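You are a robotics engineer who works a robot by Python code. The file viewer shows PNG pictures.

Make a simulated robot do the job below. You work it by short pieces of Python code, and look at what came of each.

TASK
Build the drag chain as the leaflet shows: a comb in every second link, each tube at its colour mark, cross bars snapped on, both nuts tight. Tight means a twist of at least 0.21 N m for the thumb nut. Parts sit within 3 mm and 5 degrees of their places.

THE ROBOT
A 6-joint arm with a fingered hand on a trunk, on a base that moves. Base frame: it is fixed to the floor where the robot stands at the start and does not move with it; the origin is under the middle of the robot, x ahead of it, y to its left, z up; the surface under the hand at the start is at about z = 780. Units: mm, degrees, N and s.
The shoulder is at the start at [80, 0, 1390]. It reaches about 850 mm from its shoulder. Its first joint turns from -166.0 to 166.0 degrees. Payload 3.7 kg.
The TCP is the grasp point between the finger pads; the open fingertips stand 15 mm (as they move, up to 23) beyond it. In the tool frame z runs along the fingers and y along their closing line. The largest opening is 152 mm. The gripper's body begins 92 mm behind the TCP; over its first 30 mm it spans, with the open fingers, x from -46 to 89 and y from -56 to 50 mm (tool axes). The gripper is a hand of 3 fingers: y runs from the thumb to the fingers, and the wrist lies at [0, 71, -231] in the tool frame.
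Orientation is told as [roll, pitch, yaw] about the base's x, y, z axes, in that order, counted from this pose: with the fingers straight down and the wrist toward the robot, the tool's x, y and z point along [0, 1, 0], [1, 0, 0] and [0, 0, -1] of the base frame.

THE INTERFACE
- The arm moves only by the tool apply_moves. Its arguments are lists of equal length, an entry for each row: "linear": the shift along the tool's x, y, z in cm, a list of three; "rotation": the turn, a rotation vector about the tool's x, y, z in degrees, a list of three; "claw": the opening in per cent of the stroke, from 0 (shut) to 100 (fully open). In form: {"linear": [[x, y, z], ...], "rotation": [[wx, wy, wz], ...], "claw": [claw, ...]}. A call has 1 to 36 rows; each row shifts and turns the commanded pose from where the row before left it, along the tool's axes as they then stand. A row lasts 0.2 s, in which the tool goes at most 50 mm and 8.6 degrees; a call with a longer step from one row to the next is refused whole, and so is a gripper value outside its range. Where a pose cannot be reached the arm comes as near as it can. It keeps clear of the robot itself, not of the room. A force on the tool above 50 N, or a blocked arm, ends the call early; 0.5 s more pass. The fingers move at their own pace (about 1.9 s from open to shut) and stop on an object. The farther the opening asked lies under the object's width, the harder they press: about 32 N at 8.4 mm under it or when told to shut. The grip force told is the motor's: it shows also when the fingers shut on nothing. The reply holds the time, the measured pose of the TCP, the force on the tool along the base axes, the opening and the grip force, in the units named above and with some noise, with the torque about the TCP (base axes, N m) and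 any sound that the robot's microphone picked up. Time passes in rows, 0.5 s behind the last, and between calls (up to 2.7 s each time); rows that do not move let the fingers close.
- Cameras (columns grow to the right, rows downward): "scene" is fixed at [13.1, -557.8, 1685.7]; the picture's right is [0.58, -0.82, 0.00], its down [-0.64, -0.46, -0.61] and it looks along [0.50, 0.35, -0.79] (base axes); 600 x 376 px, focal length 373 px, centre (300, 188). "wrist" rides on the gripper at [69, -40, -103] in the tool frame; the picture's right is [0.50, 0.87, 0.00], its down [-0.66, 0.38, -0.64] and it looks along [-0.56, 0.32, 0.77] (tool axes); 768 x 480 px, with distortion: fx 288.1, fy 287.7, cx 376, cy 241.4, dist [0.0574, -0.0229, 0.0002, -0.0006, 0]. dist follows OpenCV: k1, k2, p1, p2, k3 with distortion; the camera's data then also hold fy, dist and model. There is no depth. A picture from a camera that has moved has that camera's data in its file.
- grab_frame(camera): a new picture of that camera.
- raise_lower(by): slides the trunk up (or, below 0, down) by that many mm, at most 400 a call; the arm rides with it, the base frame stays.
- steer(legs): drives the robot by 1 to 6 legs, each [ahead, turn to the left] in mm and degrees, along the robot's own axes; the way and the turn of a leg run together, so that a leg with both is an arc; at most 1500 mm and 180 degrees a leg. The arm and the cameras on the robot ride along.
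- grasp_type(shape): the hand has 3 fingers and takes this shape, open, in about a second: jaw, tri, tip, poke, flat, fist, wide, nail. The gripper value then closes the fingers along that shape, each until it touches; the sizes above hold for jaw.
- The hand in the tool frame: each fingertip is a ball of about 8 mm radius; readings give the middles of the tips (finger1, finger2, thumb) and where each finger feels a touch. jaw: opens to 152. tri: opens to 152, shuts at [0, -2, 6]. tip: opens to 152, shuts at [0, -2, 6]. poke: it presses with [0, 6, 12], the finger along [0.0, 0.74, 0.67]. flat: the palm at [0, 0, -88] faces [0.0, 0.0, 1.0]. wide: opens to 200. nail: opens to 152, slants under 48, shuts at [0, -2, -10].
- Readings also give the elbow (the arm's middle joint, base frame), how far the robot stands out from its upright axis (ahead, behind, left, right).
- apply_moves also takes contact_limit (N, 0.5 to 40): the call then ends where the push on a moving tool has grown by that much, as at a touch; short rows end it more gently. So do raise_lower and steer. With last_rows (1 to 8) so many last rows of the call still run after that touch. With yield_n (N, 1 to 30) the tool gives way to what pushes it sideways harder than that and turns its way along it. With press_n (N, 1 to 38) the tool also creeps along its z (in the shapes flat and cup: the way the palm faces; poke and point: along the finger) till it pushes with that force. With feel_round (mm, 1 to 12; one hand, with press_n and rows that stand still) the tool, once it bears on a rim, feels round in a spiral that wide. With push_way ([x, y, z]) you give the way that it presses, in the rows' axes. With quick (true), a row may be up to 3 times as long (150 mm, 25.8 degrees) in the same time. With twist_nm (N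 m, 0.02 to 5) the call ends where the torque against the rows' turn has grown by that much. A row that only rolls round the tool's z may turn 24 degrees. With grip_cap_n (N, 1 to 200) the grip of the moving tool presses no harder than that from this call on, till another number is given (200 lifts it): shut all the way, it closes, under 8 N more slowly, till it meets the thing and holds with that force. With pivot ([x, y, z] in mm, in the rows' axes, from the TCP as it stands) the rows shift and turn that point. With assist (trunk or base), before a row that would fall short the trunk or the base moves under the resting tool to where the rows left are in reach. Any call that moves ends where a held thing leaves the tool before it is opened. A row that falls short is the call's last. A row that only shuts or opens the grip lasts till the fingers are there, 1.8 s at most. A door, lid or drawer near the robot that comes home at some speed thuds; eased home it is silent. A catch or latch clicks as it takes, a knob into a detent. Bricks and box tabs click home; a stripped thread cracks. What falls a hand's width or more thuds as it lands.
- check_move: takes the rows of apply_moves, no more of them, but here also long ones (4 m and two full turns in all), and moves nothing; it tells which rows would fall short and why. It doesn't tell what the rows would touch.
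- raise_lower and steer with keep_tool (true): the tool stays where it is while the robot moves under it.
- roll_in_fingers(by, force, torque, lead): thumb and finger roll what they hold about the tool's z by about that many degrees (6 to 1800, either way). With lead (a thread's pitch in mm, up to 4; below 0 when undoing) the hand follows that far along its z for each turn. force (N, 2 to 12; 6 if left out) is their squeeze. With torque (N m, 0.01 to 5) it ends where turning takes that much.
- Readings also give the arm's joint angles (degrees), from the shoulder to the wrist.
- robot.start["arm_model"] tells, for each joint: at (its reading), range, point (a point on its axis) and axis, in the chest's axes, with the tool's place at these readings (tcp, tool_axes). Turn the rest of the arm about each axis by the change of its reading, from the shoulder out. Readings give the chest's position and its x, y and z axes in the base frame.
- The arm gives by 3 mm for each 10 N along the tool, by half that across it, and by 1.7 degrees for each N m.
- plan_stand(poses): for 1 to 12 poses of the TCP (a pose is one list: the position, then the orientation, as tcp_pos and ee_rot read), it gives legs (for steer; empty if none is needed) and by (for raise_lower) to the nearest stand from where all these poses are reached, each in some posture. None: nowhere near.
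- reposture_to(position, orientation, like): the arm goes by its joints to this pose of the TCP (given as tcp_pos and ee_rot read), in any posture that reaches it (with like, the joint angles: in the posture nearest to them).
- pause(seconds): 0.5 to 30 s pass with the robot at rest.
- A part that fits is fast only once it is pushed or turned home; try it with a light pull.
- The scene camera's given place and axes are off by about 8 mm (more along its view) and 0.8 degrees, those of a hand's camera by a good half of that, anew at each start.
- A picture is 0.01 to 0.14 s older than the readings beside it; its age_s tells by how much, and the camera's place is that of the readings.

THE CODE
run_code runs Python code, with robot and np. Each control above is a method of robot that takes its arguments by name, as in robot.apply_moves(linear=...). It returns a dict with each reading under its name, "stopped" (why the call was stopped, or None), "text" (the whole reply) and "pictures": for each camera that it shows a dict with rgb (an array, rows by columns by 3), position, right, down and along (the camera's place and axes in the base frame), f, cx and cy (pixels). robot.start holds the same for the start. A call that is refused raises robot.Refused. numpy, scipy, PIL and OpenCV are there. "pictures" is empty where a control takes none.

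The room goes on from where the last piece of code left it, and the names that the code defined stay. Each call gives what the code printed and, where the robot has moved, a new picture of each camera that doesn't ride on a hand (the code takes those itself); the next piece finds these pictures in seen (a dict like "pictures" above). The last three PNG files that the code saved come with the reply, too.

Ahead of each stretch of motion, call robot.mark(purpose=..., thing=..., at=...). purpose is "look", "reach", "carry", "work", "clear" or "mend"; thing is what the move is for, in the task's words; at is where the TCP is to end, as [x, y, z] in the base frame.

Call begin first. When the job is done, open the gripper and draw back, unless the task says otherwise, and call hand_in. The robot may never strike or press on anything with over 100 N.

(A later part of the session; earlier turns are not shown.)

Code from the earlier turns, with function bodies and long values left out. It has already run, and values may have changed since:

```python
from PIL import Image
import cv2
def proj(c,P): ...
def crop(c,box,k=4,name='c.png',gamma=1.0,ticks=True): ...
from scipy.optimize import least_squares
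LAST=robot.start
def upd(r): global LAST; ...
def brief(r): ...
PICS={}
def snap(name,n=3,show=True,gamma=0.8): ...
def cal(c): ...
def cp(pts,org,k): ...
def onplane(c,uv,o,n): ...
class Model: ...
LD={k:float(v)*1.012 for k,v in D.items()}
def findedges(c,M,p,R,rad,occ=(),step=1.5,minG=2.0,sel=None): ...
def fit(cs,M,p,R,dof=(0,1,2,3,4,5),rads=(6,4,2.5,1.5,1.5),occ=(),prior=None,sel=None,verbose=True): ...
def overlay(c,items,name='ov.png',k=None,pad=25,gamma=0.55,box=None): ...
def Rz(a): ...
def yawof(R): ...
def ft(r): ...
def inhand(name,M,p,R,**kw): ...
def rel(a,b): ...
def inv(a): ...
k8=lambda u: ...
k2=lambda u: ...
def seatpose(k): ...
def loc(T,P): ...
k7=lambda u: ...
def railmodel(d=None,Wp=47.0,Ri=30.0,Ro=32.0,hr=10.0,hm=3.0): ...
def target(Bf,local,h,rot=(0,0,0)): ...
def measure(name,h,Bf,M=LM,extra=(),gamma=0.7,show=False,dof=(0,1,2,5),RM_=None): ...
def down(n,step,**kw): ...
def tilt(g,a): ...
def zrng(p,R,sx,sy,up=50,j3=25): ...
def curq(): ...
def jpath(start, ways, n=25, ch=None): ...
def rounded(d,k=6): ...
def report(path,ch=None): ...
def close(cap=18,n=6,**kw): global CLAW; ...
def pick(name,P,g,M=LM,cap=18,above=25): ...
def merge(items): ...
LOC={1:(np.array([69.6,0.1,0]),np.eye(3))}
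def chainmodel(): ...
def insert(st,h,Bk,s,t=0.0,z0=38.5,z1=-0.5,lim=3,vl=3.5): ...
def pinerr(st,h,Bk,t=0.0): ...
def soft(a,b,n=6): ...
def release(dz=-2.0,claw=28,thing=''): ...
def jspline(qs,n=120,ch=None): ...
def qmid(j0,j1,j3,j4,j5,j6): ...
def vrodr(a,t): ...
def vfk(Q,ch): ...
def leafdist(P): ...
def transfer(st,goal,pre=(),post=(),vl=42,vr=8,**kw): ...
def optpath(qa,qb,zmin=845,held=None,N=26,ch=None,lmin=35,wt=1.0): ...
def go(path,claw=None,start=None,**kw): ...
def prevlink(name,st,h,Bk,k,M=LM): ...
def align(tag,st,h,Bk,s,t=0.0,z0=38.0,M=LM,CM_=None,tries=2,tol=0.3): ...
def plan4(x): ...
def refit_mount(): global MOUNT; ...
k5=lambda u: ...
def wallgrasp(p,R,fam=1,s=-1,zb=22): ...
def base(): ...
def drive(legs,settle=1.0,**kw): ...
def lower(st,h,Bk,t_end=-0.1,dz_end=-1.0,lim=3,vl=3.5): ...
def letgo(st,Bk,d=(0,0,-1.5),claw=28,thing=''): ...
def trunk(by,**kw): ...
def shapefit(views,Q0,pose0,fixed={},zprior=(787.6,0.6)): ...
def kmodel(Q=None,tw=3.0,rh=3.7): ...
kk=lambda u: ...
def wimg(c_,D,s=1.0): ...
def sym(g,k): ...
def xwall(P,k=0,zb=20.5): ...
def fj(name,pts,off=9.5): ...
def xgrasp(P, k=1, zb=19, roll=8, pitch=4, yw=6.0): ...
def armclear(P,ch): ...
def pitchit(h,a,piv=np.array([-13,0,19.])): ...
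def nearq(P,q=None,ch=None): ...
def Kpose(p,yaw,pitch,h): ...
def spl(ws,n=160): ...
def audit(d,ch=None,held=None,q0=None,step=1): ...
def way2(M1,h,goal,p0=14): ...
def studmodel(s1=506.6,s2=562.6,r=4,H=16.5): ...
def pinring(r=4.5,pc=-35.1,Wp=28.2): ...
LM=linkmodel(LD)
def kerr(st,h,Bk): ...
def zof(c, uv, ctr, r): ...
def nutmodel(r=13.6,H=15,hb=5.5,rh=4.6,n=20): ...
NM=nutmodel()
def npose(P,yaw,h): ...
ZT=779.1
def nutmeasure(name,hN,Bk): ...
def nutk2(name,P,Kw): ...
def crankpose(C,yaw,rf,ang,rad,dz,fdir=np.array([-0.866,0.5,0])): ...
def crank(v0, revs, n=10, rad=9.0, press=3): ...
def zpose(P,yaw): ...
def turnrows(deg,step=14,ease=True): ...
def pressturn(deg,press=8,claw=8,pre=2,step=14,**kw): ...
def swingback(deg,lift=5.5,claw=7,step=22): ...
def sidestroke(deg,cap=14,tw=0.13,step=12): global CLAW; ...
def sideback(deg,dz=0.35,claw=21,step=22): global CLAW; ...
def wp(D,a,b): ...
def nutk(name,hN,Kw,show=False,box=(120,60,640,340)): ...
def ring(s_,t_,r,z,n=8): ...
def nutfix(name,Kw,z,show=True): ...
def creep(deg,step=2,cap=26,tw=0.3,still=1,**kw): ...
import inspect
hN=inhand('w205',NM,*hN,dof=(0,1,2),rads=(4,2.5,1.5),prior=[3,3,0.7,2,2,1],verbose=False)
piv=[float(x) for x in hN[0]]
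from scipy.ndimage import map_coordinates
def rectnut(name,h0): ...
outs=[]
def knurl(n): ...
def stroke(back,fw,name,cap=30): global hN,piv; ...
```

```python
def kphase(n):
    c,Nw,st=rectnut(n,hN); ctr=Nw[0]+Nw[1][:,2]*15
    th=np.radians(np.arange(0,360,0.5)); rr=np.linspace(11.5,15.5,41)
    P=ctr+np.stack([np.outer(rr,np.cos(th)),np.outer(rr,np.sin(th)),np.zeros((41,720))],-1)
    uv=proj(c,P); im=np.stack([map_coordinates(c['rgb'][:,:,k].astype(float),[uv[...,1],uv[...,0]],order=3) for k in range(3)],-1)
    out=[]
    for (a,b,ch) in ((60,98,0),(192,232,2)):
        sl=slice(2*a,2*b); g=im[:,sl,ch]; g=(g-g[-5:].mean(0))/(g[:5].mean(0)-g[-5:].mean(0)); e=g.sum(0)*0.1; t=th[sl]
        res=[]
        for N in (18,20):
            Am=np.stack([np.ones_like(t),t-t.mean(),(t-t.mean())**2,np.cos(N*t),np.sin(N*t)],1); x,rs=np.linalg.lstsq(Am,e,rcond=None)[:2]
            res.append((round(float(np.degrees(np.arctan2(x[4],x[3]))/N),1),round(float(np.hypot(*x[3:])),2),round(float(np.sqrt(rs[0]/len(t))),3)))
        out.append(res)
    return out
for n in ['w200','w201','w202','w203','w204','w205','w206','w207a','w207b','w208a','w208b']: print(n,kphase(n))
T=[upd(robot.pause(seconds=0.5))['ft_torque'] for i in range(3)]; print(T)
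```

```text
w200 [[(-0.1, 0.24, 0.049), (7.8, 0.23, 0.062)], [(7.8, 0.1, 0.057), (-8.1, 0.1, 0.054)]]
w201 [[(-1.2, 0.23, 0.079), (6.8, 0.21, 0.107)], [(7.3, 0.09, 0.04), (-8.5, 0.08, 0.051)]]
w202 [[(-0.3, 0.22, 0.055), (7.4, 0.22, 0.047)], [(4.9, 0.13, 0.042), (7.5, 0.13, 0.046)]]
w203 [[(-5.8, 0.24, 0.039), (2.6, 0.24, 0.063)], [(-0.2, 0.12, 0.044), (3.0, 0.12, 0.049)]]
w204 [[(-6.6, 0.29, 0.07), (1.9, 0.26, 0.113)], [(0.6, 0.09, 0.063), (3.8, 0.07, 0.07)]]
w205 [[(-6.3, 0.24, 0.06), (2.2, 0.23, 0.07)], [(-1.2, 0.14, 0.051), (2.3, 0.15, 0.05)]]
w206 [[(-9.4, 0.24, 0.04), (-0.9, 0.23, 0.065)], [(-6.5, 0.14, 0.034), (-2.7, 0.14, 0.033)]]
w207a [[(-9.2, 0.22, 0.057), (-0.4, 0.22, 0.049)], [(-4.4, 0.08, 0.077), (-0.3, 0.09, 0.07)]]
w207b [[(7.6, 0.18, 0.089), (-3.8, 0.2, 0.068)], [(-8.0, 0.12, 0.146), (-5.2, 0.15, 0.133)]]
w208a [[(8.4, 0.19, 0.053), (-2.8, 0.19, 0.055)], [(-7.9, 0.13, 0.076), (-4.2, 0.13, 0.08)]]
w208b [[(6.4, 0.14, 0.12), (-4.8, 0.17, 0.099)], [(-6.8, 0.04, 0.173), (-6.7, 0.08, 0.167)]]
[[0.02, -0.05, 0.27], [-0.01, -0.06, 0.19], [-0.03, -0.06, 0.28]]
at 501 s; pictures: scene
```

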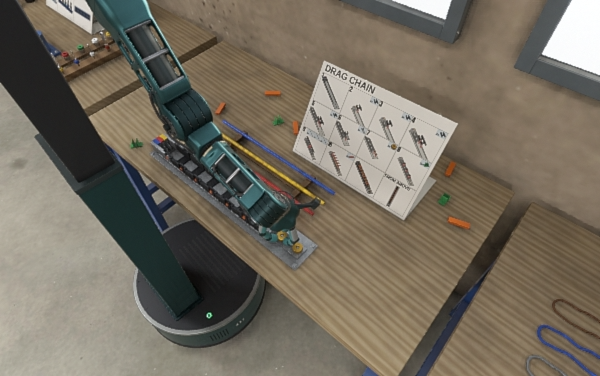

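```python
r=upd(robot.apply_moves(linear=[[0,0,0]]*4,rotation=[[0,0,0],[0,0,-6],[0,0,-6],[0,0,0]],claw=[18]*4,pivot=piv)); brief(r); ft(r)
r=close(34,n=4)
c=snap('w209a',3,show=False)
hN=inhand('w209a',NM,*hN,dof=(0,1,2),rads=(4,2.5,1.5),prior=[3,3,0.7,2,2,1],verbose=False); print(hN[0])
piv=[float(x) for x in hN[0]]
fw=LAST['ee_rot'][2]+163.0; print(fw)
r=creep(fw,step=fw/4,pivot=piv,still=0,tw=0.6,cap=34)
c=snap('w209b',3,show=False)
for n in ['w209a','w209b']: print(n,kphase(n))
Image.fromarray(np.vstack([knurl(n) for n in ['w208b','w209a','w209b']])).save('cmp.png')
```

```text
time_s: 502.7 | tcp_pos: [411.9, -217.4, 805.2] | ee_rot: [-0.5, 0.6, -149.6] | force: [-1.7, -0.2, -0.4] | ft_torque: [-0.03, 0.03, -0.05] | opening: 29.5 | grasp_force: 5.0 | joint angles: [86.2, 30.5, 0.0, 39.1, 30.6, -96.9, 48.0] {'touch': [[11.2, 7.9, 5.0], [-11.8, 6.0, 5.1], [-0.7, -12.5, 4.0]], "joints allow a turn about the tool's z of": [110.0, -30.0]}
  tips [[16.9, 9.2, 5.0], [-17.4, 10.6, 4.5], [-0.5, -20.4, 4.4]] touch [[11.2, 7.9, 5.0], [-11.8, 6.0, 5.1], [-0.7, -12.5, 4.0]] grip 5.0 open 29.5
time_s: 504.2 | tcp_pos: [412.7, -217.8, 803.6] | ee_rot: [-0.6, 0.6, -149.5] | force: [1.4, -3.0, -0.2] | ft_torque: [0.01, 0.05, 0.04] | opening: 28.4 | grasp_force: 31.6 | joint angles: [86.2, 30.6, 0.0, 38.9, 30.5, -96.8, 47.8] {'mean force': [0.4, -2.1, 0.12], 'touch': [[11.0, 7.8, 3.7], [-13.9, 7.3, 4.2], [-1.2, -11.4, 3.4]], "joints allow a turn about the tool's z of": [110.0, -30.0]}
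  tips [[15.2, 9.3, 4.2], [-17.5, 9.9, 3.7], [0.2, -16.5, 3.0]] touch [[11.0, 7.8, 3.7], [-13.9, 7.3, 4.2], [-1.2, -11.4, 3.4]] grip 31.6 open 28.4
[-1.37284242  0.522111   16.44954853]
13.5
505.3 [411.1, -217.8, 804.3] [-0.6, 0.3, -161.8] F [-1.2, -2.5, -0.7] T [0.01, 0.04, 0.34] grip 33.0 None []
  tips [[15.7, 8.6, 3.5], [-16.2, 9.7, 3.8], [0.1, -17.9, 4.9]] touch [[10.9, 7.3, 4.2], [-12.1, 5.8, 4.1], [0.1, -12.5, 3.3]] grip 33.0 open 28.3
w209a [[(8.5, 0.29, 0.219), (-3.5, 0.3, 0.218)], [(-8.8, 0.13, 0.065), (-4.8, 0.15, 0.051)]]
w209b [[(-0.2, 0.11, 0.099), (7.0, 0.13, 0.09)], [(5.5, 0.17, 0.051), (7.9, 0.16, 0.066)]]
at 505 s; pictures: scene, cmp.png
```

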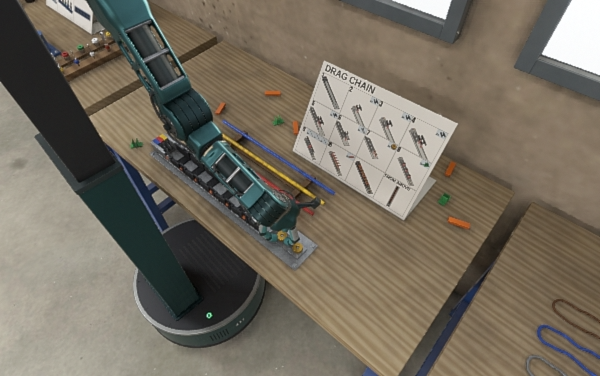

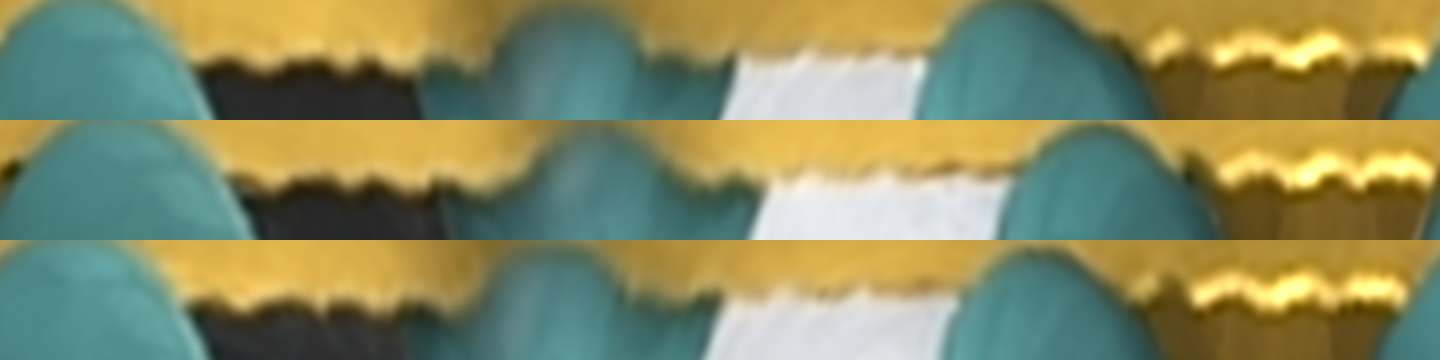

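```python
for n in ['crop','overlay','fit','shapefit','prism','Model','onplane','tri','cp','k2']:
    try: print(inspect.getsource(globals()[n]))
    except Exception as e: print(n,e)
def views(P,minpx=0.0):
    out=[]
    for n,c0 in PICS.items():
        if 'tcp' not in c0: continue
        try: c=cal(n)
        except Exception as e: continue
        uv=proj(c,np.array(P,float)); d=np.linalg.norm(c['position']-P)
        if 10<uv[0]<758 and 10<uv[1]<470: out.append((round(d),n,uv.round(0).tolist()))
    return sorted(out)
for P in [(425,400,790),(780,72,790),(805,-530,790)]: print(P,views(np.array(P,float))[:14])
```

```text
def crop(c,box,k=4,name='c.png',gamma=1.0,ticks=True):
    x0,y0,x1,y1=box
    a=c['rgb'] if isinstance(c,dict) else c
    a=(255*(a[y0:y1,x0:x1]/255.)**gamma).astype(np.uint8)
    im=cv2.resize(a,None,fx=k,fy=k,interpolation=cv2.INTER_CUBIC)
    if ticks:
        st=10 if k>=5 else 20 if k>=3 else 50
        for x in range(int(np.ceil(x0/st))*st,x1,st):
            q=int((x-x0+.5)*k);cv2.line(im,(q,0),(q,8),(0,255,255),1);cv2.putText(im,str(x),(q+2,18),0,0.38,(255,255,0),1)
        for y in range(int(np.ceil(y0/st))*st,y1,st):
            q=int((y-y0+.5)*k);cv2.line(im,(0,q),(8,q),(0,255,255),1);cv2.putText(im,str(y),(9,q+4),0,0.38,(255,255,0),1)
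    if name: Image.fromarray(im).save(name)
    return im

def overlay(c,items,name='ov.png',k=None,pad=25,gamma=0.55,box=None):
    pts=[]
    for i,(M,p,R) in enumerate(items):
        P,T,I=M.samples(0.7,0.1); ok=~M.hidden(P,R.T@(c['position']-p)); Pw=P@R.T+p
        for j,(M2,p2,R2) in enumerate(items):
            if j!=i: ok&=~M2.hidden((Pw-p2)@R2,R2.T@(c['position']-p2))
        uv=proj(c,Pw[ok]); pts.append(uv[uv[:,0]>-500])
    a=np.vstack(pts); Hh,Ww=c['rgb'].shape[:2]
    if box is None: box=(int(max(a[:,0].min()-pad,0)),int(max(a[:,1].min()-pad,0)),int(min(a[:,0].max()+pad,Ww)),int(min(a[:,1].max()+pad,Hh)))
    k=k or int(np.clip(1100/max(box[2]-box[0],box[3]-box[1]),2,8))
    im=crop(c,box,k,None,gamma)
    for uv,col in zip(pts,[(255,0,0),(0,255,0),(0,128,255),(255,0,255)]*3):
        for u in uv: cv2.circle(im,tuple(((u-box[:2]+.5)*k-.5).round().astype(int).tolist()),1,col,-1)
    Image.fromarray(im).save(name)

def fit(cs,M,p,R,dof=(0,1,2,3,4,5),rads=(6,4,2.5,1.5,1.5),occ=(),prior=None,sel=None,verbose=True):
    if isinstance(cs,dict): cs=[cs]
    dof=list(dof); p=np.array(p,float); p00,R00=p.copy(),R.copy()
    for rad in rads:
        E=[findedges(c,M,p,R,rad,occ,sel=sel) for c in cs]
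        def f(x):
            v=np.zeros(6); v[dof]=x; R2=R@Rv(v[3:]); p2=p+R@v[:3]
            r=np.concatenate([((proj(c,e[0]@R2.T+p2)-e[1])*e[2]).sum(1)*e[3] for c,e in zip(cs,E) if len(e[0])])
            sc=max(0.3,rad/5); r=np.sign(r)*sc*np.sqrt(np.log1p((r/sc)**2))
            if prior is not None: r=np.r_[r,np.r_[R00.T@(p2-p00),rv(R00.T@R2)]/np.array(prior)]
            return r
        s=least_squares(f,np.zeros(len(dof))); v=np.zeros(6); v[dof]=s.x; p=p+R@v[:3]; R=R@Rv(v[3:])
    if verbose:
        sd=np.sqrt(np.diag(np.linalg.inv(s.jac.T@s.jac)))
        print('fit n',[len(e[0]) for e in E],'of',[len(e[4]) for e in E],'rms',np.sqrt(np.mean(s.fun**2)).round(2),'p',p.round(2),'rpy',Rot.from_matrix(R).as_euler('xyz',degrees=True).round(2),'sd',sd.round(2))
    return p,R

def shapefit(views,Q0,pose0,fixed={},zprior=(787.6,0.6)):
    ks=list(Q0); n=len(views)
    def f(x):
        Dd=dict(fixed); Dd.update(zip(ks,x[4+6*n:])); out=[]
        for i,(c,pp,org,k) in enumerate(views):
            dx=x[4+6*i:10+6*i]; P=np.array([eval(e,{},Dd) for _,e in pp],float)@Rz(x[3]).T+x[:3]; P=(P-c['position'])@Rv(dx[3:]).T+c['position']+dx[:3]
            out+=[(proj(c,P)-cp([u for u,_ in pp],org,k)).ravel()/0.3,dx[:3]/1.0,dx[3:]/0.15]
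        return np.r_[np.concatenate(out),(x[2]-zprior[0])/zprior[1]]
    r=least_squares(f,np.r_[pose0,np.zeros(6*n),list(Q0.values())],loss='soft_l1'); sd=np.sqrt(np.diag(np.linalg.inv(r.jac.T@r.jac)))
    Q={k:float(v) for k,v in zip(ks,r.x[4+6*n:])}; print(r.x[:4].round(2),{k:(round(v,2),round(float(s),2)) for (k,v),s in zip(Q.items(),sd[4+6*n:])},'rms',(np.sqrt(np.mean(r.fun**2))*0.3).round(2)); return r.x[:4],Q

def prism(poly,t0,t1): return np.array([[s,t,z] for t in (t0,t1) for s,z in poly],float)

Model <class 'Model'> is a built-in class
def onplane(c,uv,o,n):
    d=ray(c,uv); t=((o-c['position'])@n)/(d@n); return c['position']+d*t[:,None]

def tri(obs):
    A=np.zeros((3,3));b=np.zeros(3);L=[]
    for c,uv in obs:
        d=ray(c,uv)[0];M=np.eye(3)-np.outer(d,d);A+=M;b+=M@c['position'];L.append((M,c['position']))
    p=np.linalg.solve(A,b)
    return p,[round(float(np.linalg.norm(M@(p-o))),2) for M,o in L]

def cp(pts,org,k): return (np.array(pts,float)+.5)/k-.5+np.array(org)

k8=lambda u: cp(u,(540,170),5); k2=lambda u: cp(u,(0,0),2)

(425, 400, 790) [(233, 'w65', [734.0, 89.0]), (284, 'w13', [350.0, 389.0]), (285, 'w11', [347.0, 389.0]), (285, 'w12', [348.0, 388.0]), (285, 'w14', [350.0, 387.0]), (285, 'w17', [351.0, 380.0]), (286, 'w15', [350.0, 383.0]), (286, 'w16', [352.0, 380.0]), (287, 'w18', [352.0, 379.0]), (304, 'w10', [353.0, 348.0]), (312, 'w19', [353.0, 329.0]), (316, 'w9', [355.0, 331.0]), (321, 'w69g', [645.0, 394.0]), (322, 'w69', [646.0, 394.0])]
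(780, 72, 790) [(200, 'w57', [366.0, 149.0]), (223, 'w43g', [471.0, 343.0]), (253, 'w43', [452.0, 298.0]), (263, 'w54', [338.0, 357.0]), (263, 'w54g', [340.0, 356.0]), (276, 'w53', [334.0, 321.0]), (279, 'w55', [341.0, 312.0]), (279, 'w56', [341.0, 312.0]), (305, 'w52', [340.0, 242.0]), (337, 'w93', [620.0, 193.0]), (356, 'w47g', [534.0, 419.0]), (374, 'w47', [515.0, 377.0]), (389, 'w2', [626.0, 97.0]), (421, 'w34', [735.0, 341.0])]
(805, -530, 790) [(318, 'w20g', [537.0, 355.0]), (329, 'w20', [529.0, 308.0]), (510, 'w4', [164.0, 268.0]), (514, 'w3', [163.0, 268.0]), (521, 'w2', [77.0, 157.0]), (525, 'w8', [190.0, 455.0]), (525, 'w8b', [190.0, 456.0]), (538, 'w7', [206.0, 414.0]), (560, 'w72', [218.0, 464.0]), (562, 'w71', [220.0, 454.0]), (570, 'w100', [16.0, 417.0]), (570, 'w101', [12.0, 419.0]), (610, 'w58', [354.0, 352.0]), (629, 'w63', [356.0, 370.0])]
at 505 s; pictures: none, as the robot has not moved
```

```python
def cut(n,P,half=28,size=480,gamma=0.7):
    c=cal(n); uv=proj(c,np.array(P,float)); x,y=uv.round().astype(int); x0=int(np.clip(x-half,0,768-2*half)); y0=int(np.clip(y-half,0,480-2*half))
    k=size//(2*half); im=crop(c,(x0,y0,x0+2*half,y0+2*half),k,None,gamma); im=cv2.copyMakeBorder(im,0,size-im.shape[0],0,size-im.shape[1],0)
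    cv2.putText(im,n,(size-70,size-10),0,0.6,(255,255,255),2); return im
def sheet(ims,cols,name):
    while len(ims)%cols: ims=ims+[np.zeros_like(ims[0])]
    Image.fromarray(np.vstack([np.hstack(ims[i:i+cols]) for i in range(0,len(ims),cols)])).save(name)
sheet([cut(n,(780,72,790),40) for n in ['w57','w53','w52','w43','w93','w47']],3,'c1.png')
sheet([cut(n,(425,400,790),40) for n in ['w65','w13','w10','w19','w9']]+[cut('w20',(805,-530,790),40)],3,'c2.png')
```

```text
at 505 s; pictures: c1.png, c2.png
```

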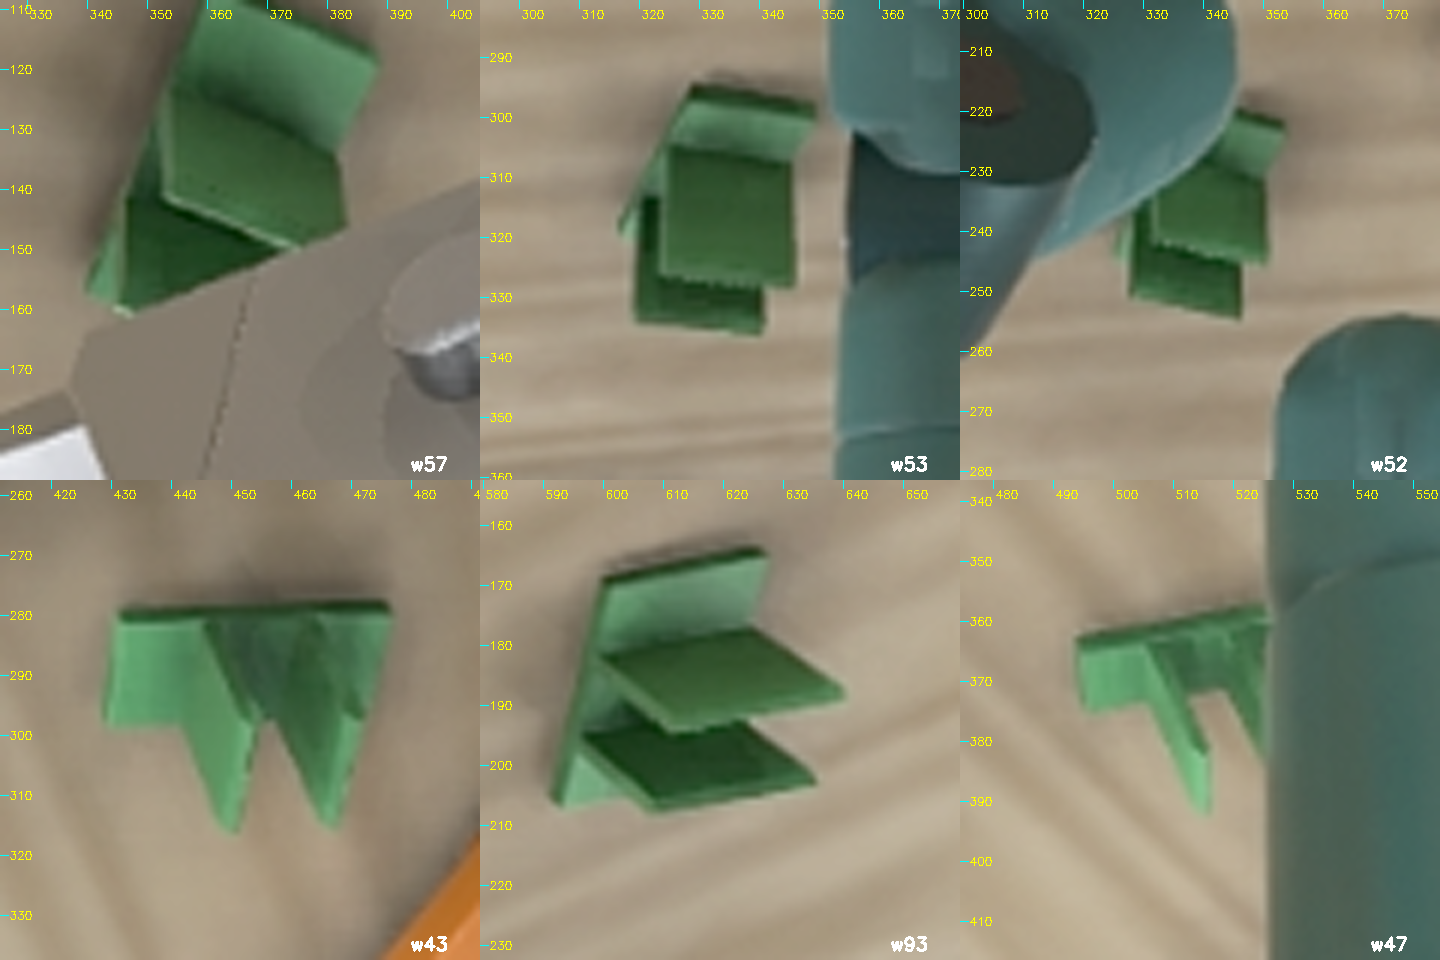

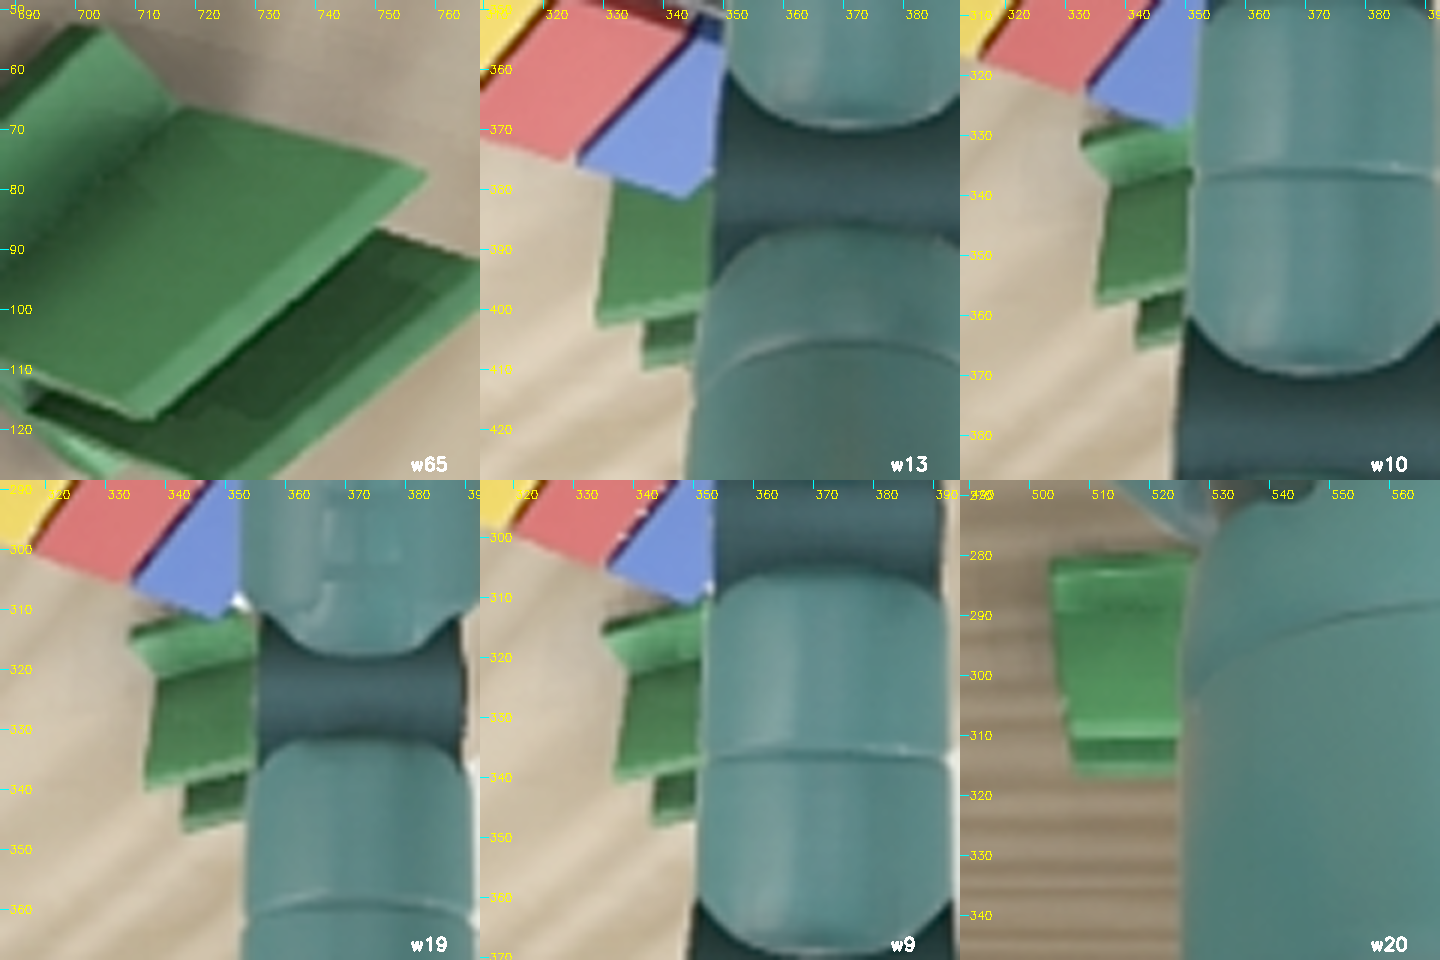

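```python
def combM(a=10,b=19.5,h0=2.5,d=6.7,e=1.2,H=27,Hs=25.5,a2=None):
    a2=a2 or a
    base=np.array([[s,t,z] for s in(-a,a) for t in(-b,b) for z in(0,h0)],float)
    T=[np.array([[s,sg*d+t,z] for s in(-a2,a2) for t,z in((-e,h0),(e,h0),(-e,Hs),(e,Hs),(-0.2,H),(0.2,H))],float) for sg in(-1,1)]
    return Model([base]+T)
c=cal('w93'); P=onplane(c,cp([(122,98),(285,68),(75,325)],(580,153),6),np.array([0,0,ZT]),np.array([0,0,1.])); print(P)
c=cal('w43'); P=onplane(c,cp([(120,128),(388,120),(105,245)],(412,258),6),np.array([0,0,ZT]),np.array([0,0,1.])); print(P)
```

```text
[[806.07062313  72.89400306 779.1       ]
 [795.16972637  55.56798856 779.1       ]
 [771.83461883  92.37051683 779.1       ]]
[[772.59687997  89.87223869 779.1       ]
 [805.17667627  70.17339286 779.1       ]
 [761.45346282  70.66574029 779.1       ]]
at 505 s; pictures: none, as the robot has not moved
```

```python
def combE(a=10,b=19.5,h0=2.5,d=6.7,e=1.2,H=27,Hs=25.5,e2=0.3):
    E=[]
    for z in (0,h0):
        for s in(-a,a): E.append([(s,-b,z),(s,b,z)] ) if z==0 else [E.append([(s,t0,z),(s,t1,z)]) for t0,t1 in((-b,-d-e),(-d+e,d-e),(d+e,b))]
        for t in(-b,b): E.append([(-a,t,z),(a,t,z)])
    for s in(-a,a):
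        for t in(-b,b): E.append([(s,t,0),(s,t,h0)])
    for sg in(-1,1):
        for u in(-1,1):
            t=sg*d+u*e
            E.append([(-a,t,h0),(a,t,h0)]); E.append([(-a,t,Hs),(a,t,Hs)]); E.append([(-a,sg*d+u*e2,H),(a,sg*d+u*e2,H)])
            for s in(-a,a): E.append([(s,t,h0),(s,t,Hs)])
    return np.array(E,float)
def combM(a=10,b=19.5,h0=2.5,d=6.7,e=1.2,H=27,Hs=25.5,e2=0.3):
    bs=np.array([[s,t,z] for s in(-a,a) for t in(-b,b) for z in(0,h0)],float)
    T=[np.array([[s,sg*d+t,z] for s in(-a,a) for t,z in((-e,h0),(e,h0),(-e,Hs),(e,Hs),(-e2,H),(e2,H))],float) for sg in(-1,1)]
    return Model([bs]+T,combE(a,b,h0,d,e,H,Hs,e2))
def pfit(mk,mkE,Q,views,rads=(3,2,1.5,1.5),qprior=2.0,zp=(779.1,1.2),verbose=True):
    # views: list of [cam,p,R]; each view has own x,y,z,yaw
    ks=list(Q); Q0=dict(Q)
    for rad in rads:
        M=mk(**Q); D=[]
        for c,p,R in views:
            P,uv,n,w,_,I=findedges(c,M,p,R,rad); Ee=M.E[I]; lam=((P-Ee[:,0])*(Ee[:,1]-Ee[:,0])).sum(1)/((Ee[:,1]-Ee[:,0])**2).sum(1); D.append((uv,n,w,I,lam))
        def f(x):
            E=mkE(**dict(zip(ks,x[:len(ks)]))); out=[(x[:len(ks)]-[Q0[k] for k in ks])/qprior]
            for i,((c,p,R),(uv,n,w,I,lam)) in enumerate(zip(views,D)):
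                v=x[len(ks)+4*i:len(ks)+4*i+4]; P=E[I,0]+(E[I,1]-E[I,0])*lam[:,None]
                r=((proj(c,P@(Rz(v[3])@R).T+p+v[:3])-uv)*n).sum(1)*w; sc=max(0.3,rad/5); out+=[np.sign(r)*sc*np.sqrt(np.log1p((r/sc)**2)),[(p[2]+v[2]-zp[0])/zp[1]]]
            return np.concatenate(out)
        s=least_squares(f,np.r_[[Q[k] for k in ks],np.zeros(4*len(views))]); Q=dict(zip(ks,[float(q) for q in s.x[:len(ks)]]))
        views=[[c,p+s.x[len(ks)+4*i:len(ks)+4*i+3],Rz(s.x[len(ks)+4*i+3])@R] for i,(c,p,R) in enumerate(views)]
    if verbose:
        print({k:round(v,2) for k,v in Q.items()},'rms',np.sqrt(np.mean(s.fun**2)).round(2))
        for c,p,R in views: print('  ',p.round(1),round(yawof(R),1))
    return Q,views
def ovim(c,items,k=6,half=45,gamma=0.7):
    uv=proj(c,items[0][1]+items[0][2]@np.array([0,0,8.])).round().astype(int); x0=int(np.clip(uv[0]-half,0,768-2*half)); y0=int(np.clip(uv[1]-half,0,480-2*half))
    overlay(c,items,'/tmp/_o.png',k=k,gamma=gamma,box=(x0,y0,x0+2*half,y0+2*half)); return np.array(Image.open('/tmp/_o.png'))
QC=dict(a=10.2,b=19.6,h0=2.5,d=6.7,e=1.2,H=27,Hs=25.5,e2=0.3); CM=combM(**QC)
V=[]
for n in ['w93','w43','w53','w57','w52','w47']:
    c=cal(n); p,R=fit(c,CM,np.array([783.5,71.5,ZT]),Rz(59),dof=(0,1,5),rads=(7,5,3,2)); V.append([c,p,R])
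QC,V=pfit(combM,combE,QC,V); CM=combM(**QC)
sheet([ovim(c,[(CM,p,R)]) for c,p,R in V],3,'c1.png')
```

```text
fit n [212] of [227] rms 0.35 p [784.68  74.21 779.1 ] rpy [ 0.    0.   58.26] sd [0.15 0.15 0.62]
fit n [315] of [320] rms 0.39 p [783.34  71.74 779.1 ] rpy [ 0.    0.   59.67] sd [0.19 0.12 0.59]
fit n [247] of [260] rms 0.4 p [784.46  72.11 779.1 ] rpy [ 0.    0.   60.42] sd [0.14 0.29 0.79]
fit n [219] of [298] rms 0.42 p [783.05  72.64 779.1 ] rpy [ 0.    0.   59.84] sd [0.12 0.14 0.65]
fit n [164] of [164] rms 0.42 p [786.37  71.43 779.1 ] rpy [ 0.    0.   60.46] sd [0.21 0.24 1.1 ]
fit n [246] of [302] rms 0.32 p [783.48  74.73 779.1 ] rpy [ 0.    0.   59.46] sd [0.33 0.13 0.76]
{'a': 9.78, 'b': 19.13, 'h0': 3.4, 'd': 6.82, 'e': 1.22, 'H': 25.52, 'Hs': 25.42, 'e2': 0.12} rms 0.26
   [785.2  74.4 779. ] 59.3
   [783.6  72.4 779.4] 59.0
   [784.6  72.2 778.6] 59.5
   [782.5  73.3 779. ] 59.1
   [783.9  72.  779. ] 58.5
   [784.   75.9 779.5] 58.5
at 505 s; pictures: _o.png, c1.png
```

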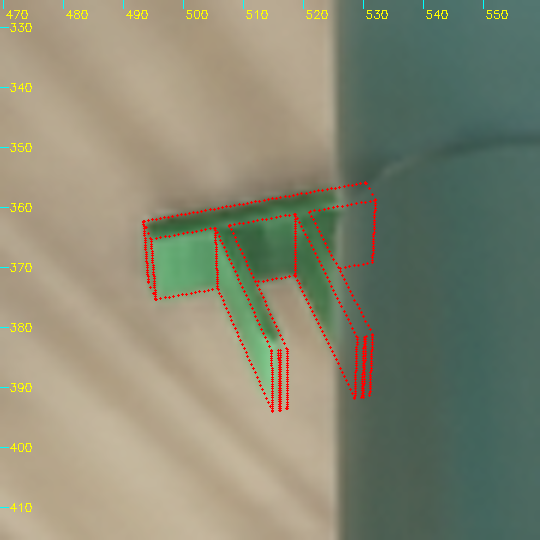

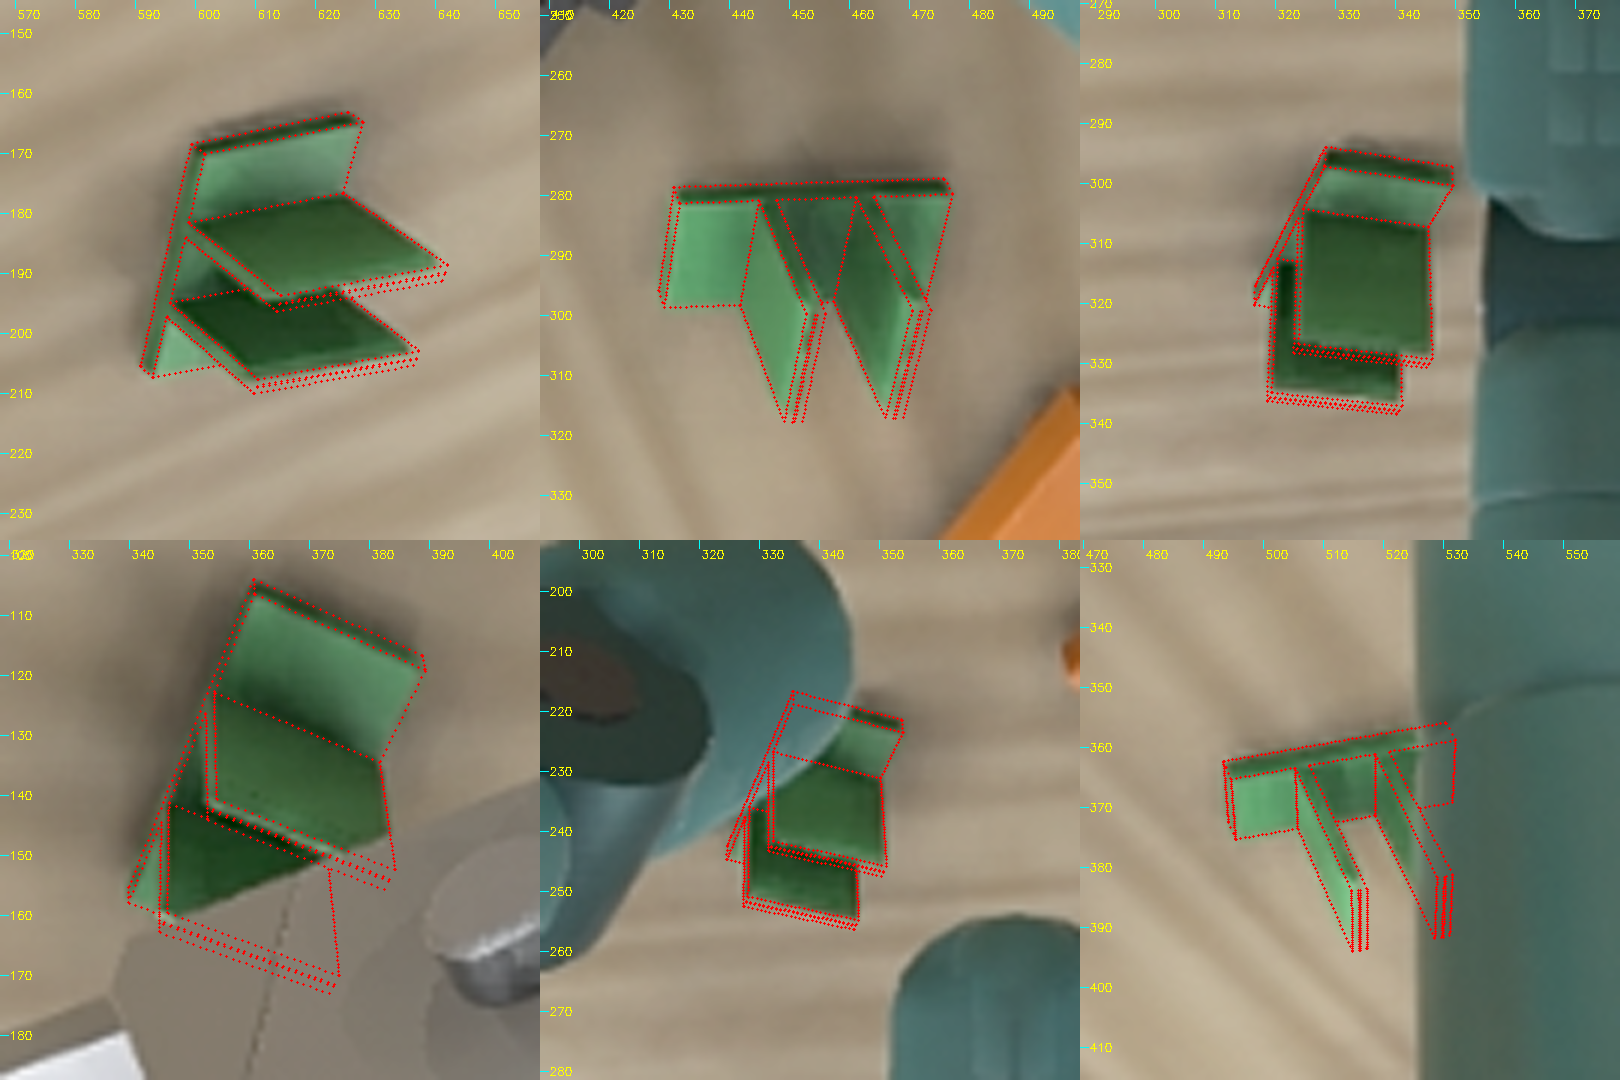

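```python
QC.update(H=25.3,Hs=23.0,e2=0.2); CM=combM(**QC)
c=cal('w65'); P=onplane(c,cp([(95,27),(180,105)],(688,49),6),np.array([0,0,ZT+3.3]),np.array([0,0,1.])); print(P)
P=onplane(c,cp([(428,175),(150,420)],(688,49),6),np.array([0,0,ZT+25.3]),np.array([0,0,1.])); print(P)
d=P[1]-P[0]; yaw=np.degrees(np.arctan2(d[1],d[0])); n_=Rz(yaw)[:,1]; m=P.mean(0); n_=n_*np.sign((m-c['position'])@n_); p0=m+6.8*n_; p0[2]=ZT; print(p0,yaw)
V2=[]
for n in ['w65','w10','w19']:
    c=cal(n); p,R=fit(c,CM,p0,Rz(yaw),dof=(0,1,5),rads=(6,4,3,2),prior=[5,5,5,5,5,3]); V2.append([c,p,R])
QC,VV=pfit(combM,combE,QC,V+V2,rads=(2,1.5,1.5),qprior=1.0); CM=combM(**QC)
c=cal('w20'); P=onplane(c,cp([(105,258),(215,255)],(489,268),6),np.array([0,0,ZT+25.3]),np.array([0,0,1.])); print(P)
d=P[1]-P[0]; yaw=np.degrees(np.arctan2(d[1],d[0])); n_=Rz(yaw)[:,1]; m=P[0]+Rz(yaw)[:,0]*9.8; n_=n_*np.sign((m-c['position'])@n_); p0=m+6.8*n_; p0[2]=ZT; print(p0,yaw)
p,R=fit(c,CM,p0,Rz(yaw),dof=(0,1,5),rads=(4,3,2),prior=[5,5,5,5,5,5]); C3=(p,R)
sheet([ovim(c,[(CM,p,R)]) for c,p,R in VV[:2]+VV[-3:]+[[c,p,R]]],3,'c1.png')
```

```text
[[438.78330959 382.40504588 782.4       ]
 [429.85965991 390.11944221 782.4       ]]
[[430.30416215 390.1062664  804.4       ]
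 [443.13916753 404.77168635 804.4       ]]
[431.6046211  401.91735368 779.1       ] 48.80796177644526
fit n [241] of [242] rms 0.39 p [431.21 402.27 779.1 ] rpy [ 0.    0.   46.98] sd [0.05 0.1  0.29]
fit n [98] of [101] rms 0.37 p [428.79 399.99 779.1 ] rpy [ 0.    0.   47.41] sd [0.34 0.32 1.65]
fit n [120] of [120] rms 0.34 p [427.96 401.99 779.1 ] rpy [ 0.    0.   46.91] sd [0.31 0.25 1.36]
{'a': 9.81, 'b': 19.16, 'h0': 3.35, 'd': 6.76, 'e': 1.32, 'H': 24.34, 'Hs': 22.52, 'e2': 0.0} rms 0.24
   [785.   74.4 778.8] 59.5
   [783.7  72.7 779.7] 59.3
   [784.1  72.3 778.3] 59.4
   [782.5  73.3 779.3] 59.2
   [783.7  72.  778.9] 58.6
   [784.   75.7 779.5] 58.9
   [430.6 402.7 779. ] 47.0
   [428.4 401.2 778.8] 46.1
   [427.8 402.4 779.3] 46.0
[[ 775.03737403 -546.01534372  804.4       ]
 [ 777.43378941 -531.4553056   804.4       ]]
[ 783.33865473 -537.44978835  779.1       ] 80.65356666590269
fit n [198] of [200] rms 0.29 p [ 785.59 -537.27  779.1 ] rpy [ 0.    0.   79.73] sd [0.13 0.31 0.8 ]
at 505 s; pictures: _o.png, c1.png
```

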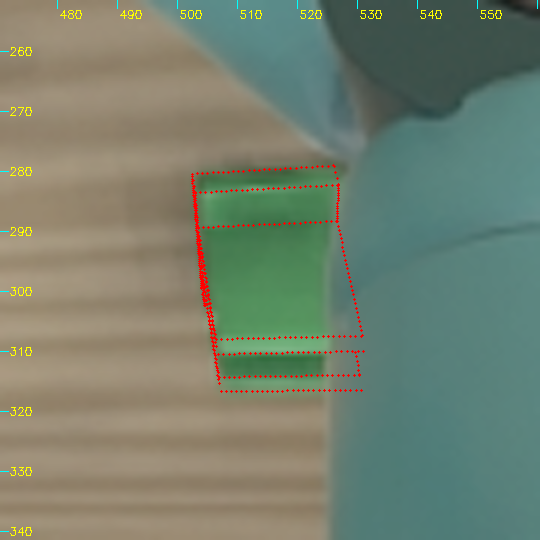

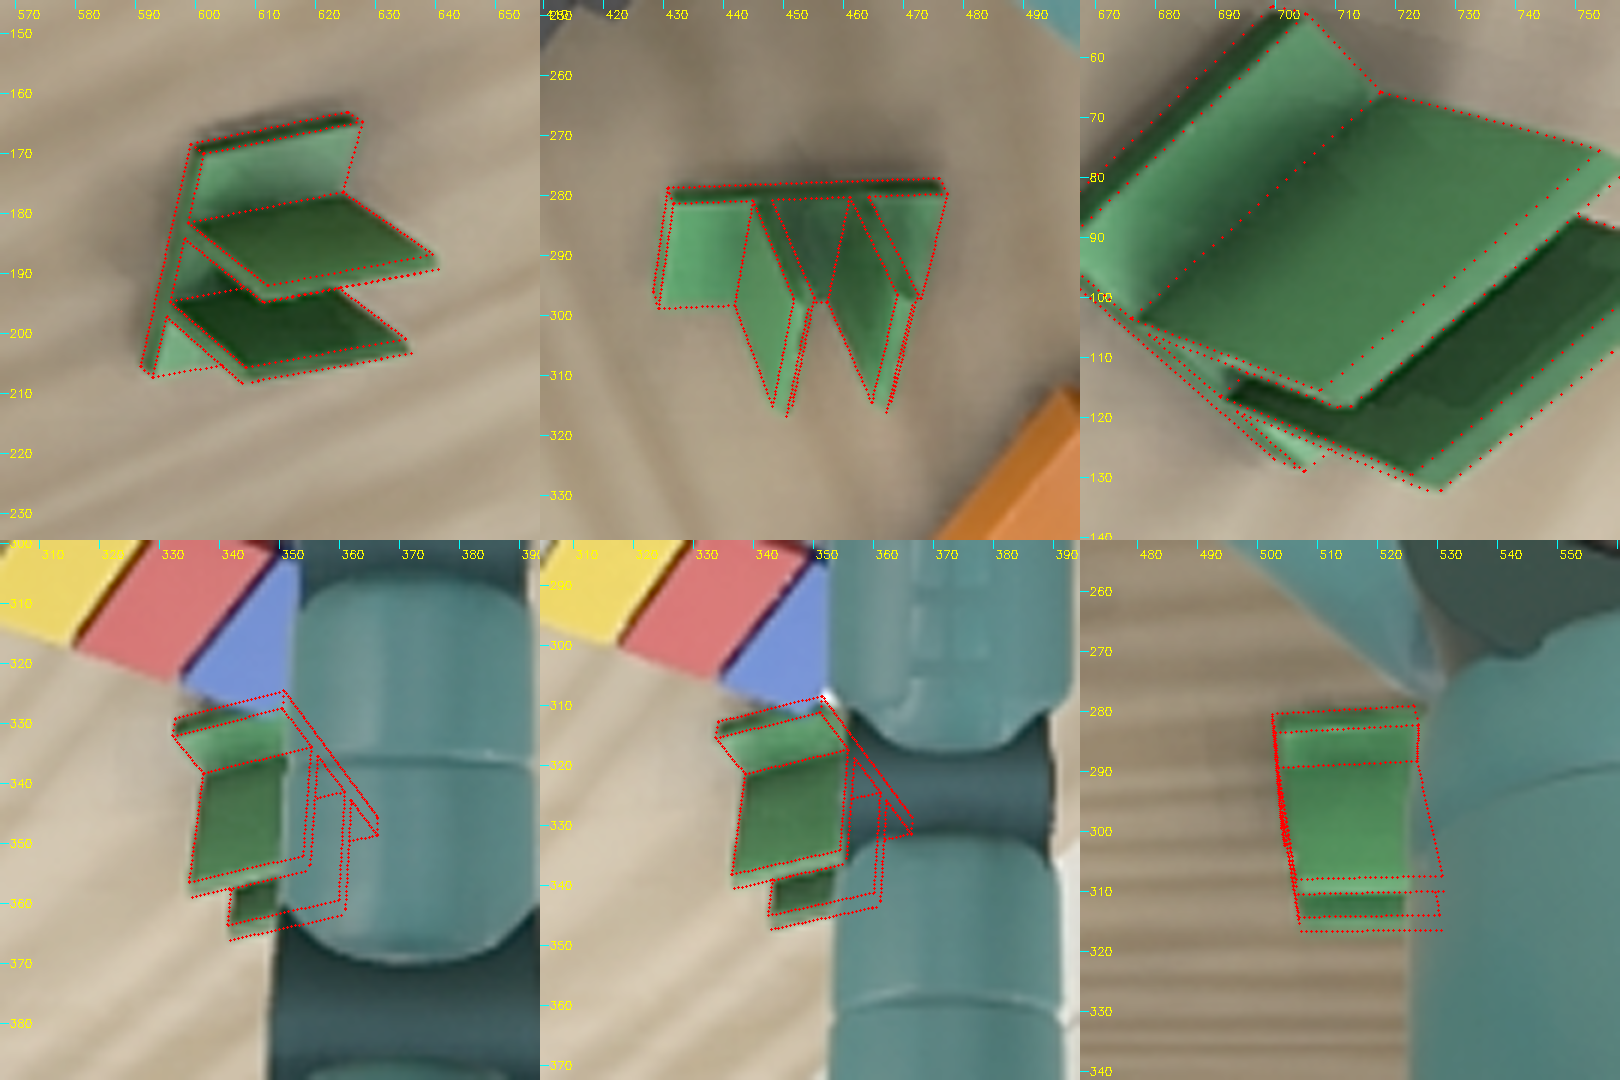

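```python
print(LD)
for s in LM.solids: 
    s=np.array(s); print(sorted(set(map(tuple,s[:,[0,2]].round(1).tolist()))),'t',s[:,1].min().round(1),s[:,1].max().round(1))
print([n for n in PICS])
print({k:(v[0].round(1).tolist() if isinstance(v,(tuple,list)) else v) for k,v in LOC.items()} if isinstance(LOC,dict) else LOC)
```

```text
{'a': 14.75617573599023, 'b': 9.603916788578125, 'Wi': 20.036544792926797, 'Wo': 28.478117125019025, 'ti': 3.4081233257579244, 'to': 4.2658270239177805, 'H': 34.880731227581386, 'c1': 42.37373709949837, 'e1': 49.34379355886493, 'hz': 7.9475790837377644, 's1t': 27.1, 's1': 28.8, 's2': 39.5, 'zs': 12.024452446920183, 'c2': 44.32920580622506, 'e2': 50.16975162326286, 'Hn': 31.0, 'bn': 8.4}
[(-13.4, 0.0), (-13.4, 3.0), (13.4, 0.0), (13.4, 3.0)] t -20.0 20.0
[(-13.4, 3.0), (-13.4, 4.7), (-10.4, 3.0), (-10.4, 4.7)] t -20.0 20.0
[(10.4, 3.0), (10.4, 4.7), (13.4, 3.0), (13.4, 4.7)] t -20.0 20.0
[(-14.8, 0.0), (-14.8, 31.0), (14.8, 0.0), (14.8, 31.0)] t 20.0 28.5
[(-14.8, 31.0), (-14.8, 34.9), (-9.6, 34.9), (-8.4, 31.0)] t 20.0 28.5
[(8.4, 31.0), (9.6, 34.9), (14.8, 31.0), (14.8, 34.9)] t 20.0 28.5
[(14.8, 0.0), (14.8, 34.9), (27.1, 34.9), (28.8, 0.0), (28.8, 30.9)] t 24.2 28.5
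[(28.8, 0.0), (28.8, 12.0), (39.5, 0.0), (39.5, 12.0)] t 24.2 28.5
[(39.5, 0.0), (39.5, 30.9), (41.2, 34.9), (44.3, 0.0), (44.3, 34.9), (50.2, 9.5), (50.2, 25.4)] t 24.2 28.5
[(-49.3, 9.5), (-49.3, 25.4), (-42.4, 0.0), (-42.4, 34.9), (-14.8, 0.0), (-14.8, 34.9)] t 20.0 23.4
[(-39.2, 17.4), (-38.5, 14.9), (-38.5, 19.9), (-36.6, 13.1), (-36.6, 21.8), (-34.2, 12.4), (-34.2, 22.4), (-31.6, 13.1), (-31.6, 21.8), (-29.8, 14.9), (-29.8, 19.9), (-29.2, 17.4)] t 23.4 28.5
[(-14.8, 0.0), (-14.8, 31.0), (14.8, 0.0), (14.8, 31.0)] t -28.5 -20.0
[(-14.8, 31.0), (-14.8, 34.9), (-9.6, 34.9), (-8.4, 31.0)] t -28.5 -20.0
[(8.4, 31.0), (9.6, 34.9), (14.8, 31.0), (14.8, 34.9)] t -28.5 -20.0
[(14.8, 0.0), (14.8, 34.9), (27.1, 34.9), (28.8, 0.0), (28.8, 30.9)] t -28.5 -24.2
[(28.8, 0.0), (28.8, 12.0), (39.5, 0.0), (39.5, 12.0)] t -28.5 -24.2
[(39.5, 0.0), (39.5, 30.9), (41.2, 34.9), (44.3, 0.0), (44.3, 34.9), (50.2, 9.5), (50.2, 25.4)] t -28.5 -24.2
[(-49.3, 9.5), (-49.3, 25.4), (-42.4, 0.0), (-42.4, 34.9), (-14.8, 0.0), (-14.8, 34.9)] t -23.4 -20.0
[(-39.2, 17.4), (-38.5, 14.9), (-38.5, 19.9), (-36.6, 13.1), (-36.6, 21.8), (-34.2, 12.4), (-34.2, 22.4), (-31.6, 13.1), (-31.6, 21.8), (-29.8, 14.9), (-29.8, 19.9), (-29.2, 17.4)] t -28.5 -23.4
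['w0', 'w1', 'w2', 'w3', 'w4', 'w5', 'w6', 'w7', 'w8', 'w8b', 'w9', 'w10', 'w11', 'w12', 'w13', 'w14', 'w15', 'w16', 'w17', 'w18', 'w19', 'w20', 'w20g', 'w21', 'w22', 'w23', 'w24_0', 'w24_1', 'w26', 'w27', 'w28', 'w29', 'w29g', 'w30', 'w31_0', 'w31_1', 'w33_0', 'w34', 'w32', 'w35', 'w36', 'w37', 'w37g', 'w38', 'w39_0', 'w39_1', 'w40', 'w41', 'w42', 'w43', 'w43g', 'w44', 'w45_0', 'w45_1', 'w46', 'w47', 'w47g', 'w48', 'w49_0', 'w49_1', 'w49c', 'w50', 'w51', 'w52', 'w53', 'w54', 'w54g', 'w55', 'w56', 'w57', 'w58', 'w59', 'w60', 'w61', 'w62', 'w63', 'w64', 'w65', 'w66', 'w66g', 'w67', 'w68', 'w69', 'w69g', 'w70', 'w71', 'w72', 'w73', 'w74', 'w75', 'w76', 'w77', 'w78', 'w79', 'w80', 'w81', 'w82', 'w83', 'w84', 'w85', 'w86', 'w87', 'w88', 'w89', 'w90', 'w91', 'w92', 'w92g', 'w93', 'w94', 'w95', 'w96', 'w97', 'w98', 'w99', 'w100', 'w101', 'w102', 'w103', 'w104', 'w105', 'w106', 'w107', 'w108', 'w200', 'w201', 'w202', 'w203', 'w204', 'w205', 'w206', 'w207a', 'w207b', 'w208a', 'w208b', 'w209a', 'w209b']
{1: [69.6, 0.1, 0.0], 2: [139.9, 0.6, 0.0], 3: [209.4, -0.3, 0.0], 4: [279.6, 0.2, 0.0], 5: [349.4, 0.0, 0.0], 6: [418.6, 0.1, 0.0]}
at 505 s; pictures: none, as the robot has not moved
```

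```python
for n,f in (('w58','a1.png'),('w64','a2.png'),('w65','a3.png')):
    a=(255*(PICS[n]['rgb']/255.)**0.7).astype(np.uint8); Image.fromarray(a).resize((1536,960),Image.BICUBIC).save(f)
```

```text
at 505 s; pictures: a1.png, a2.png, a3.png
```

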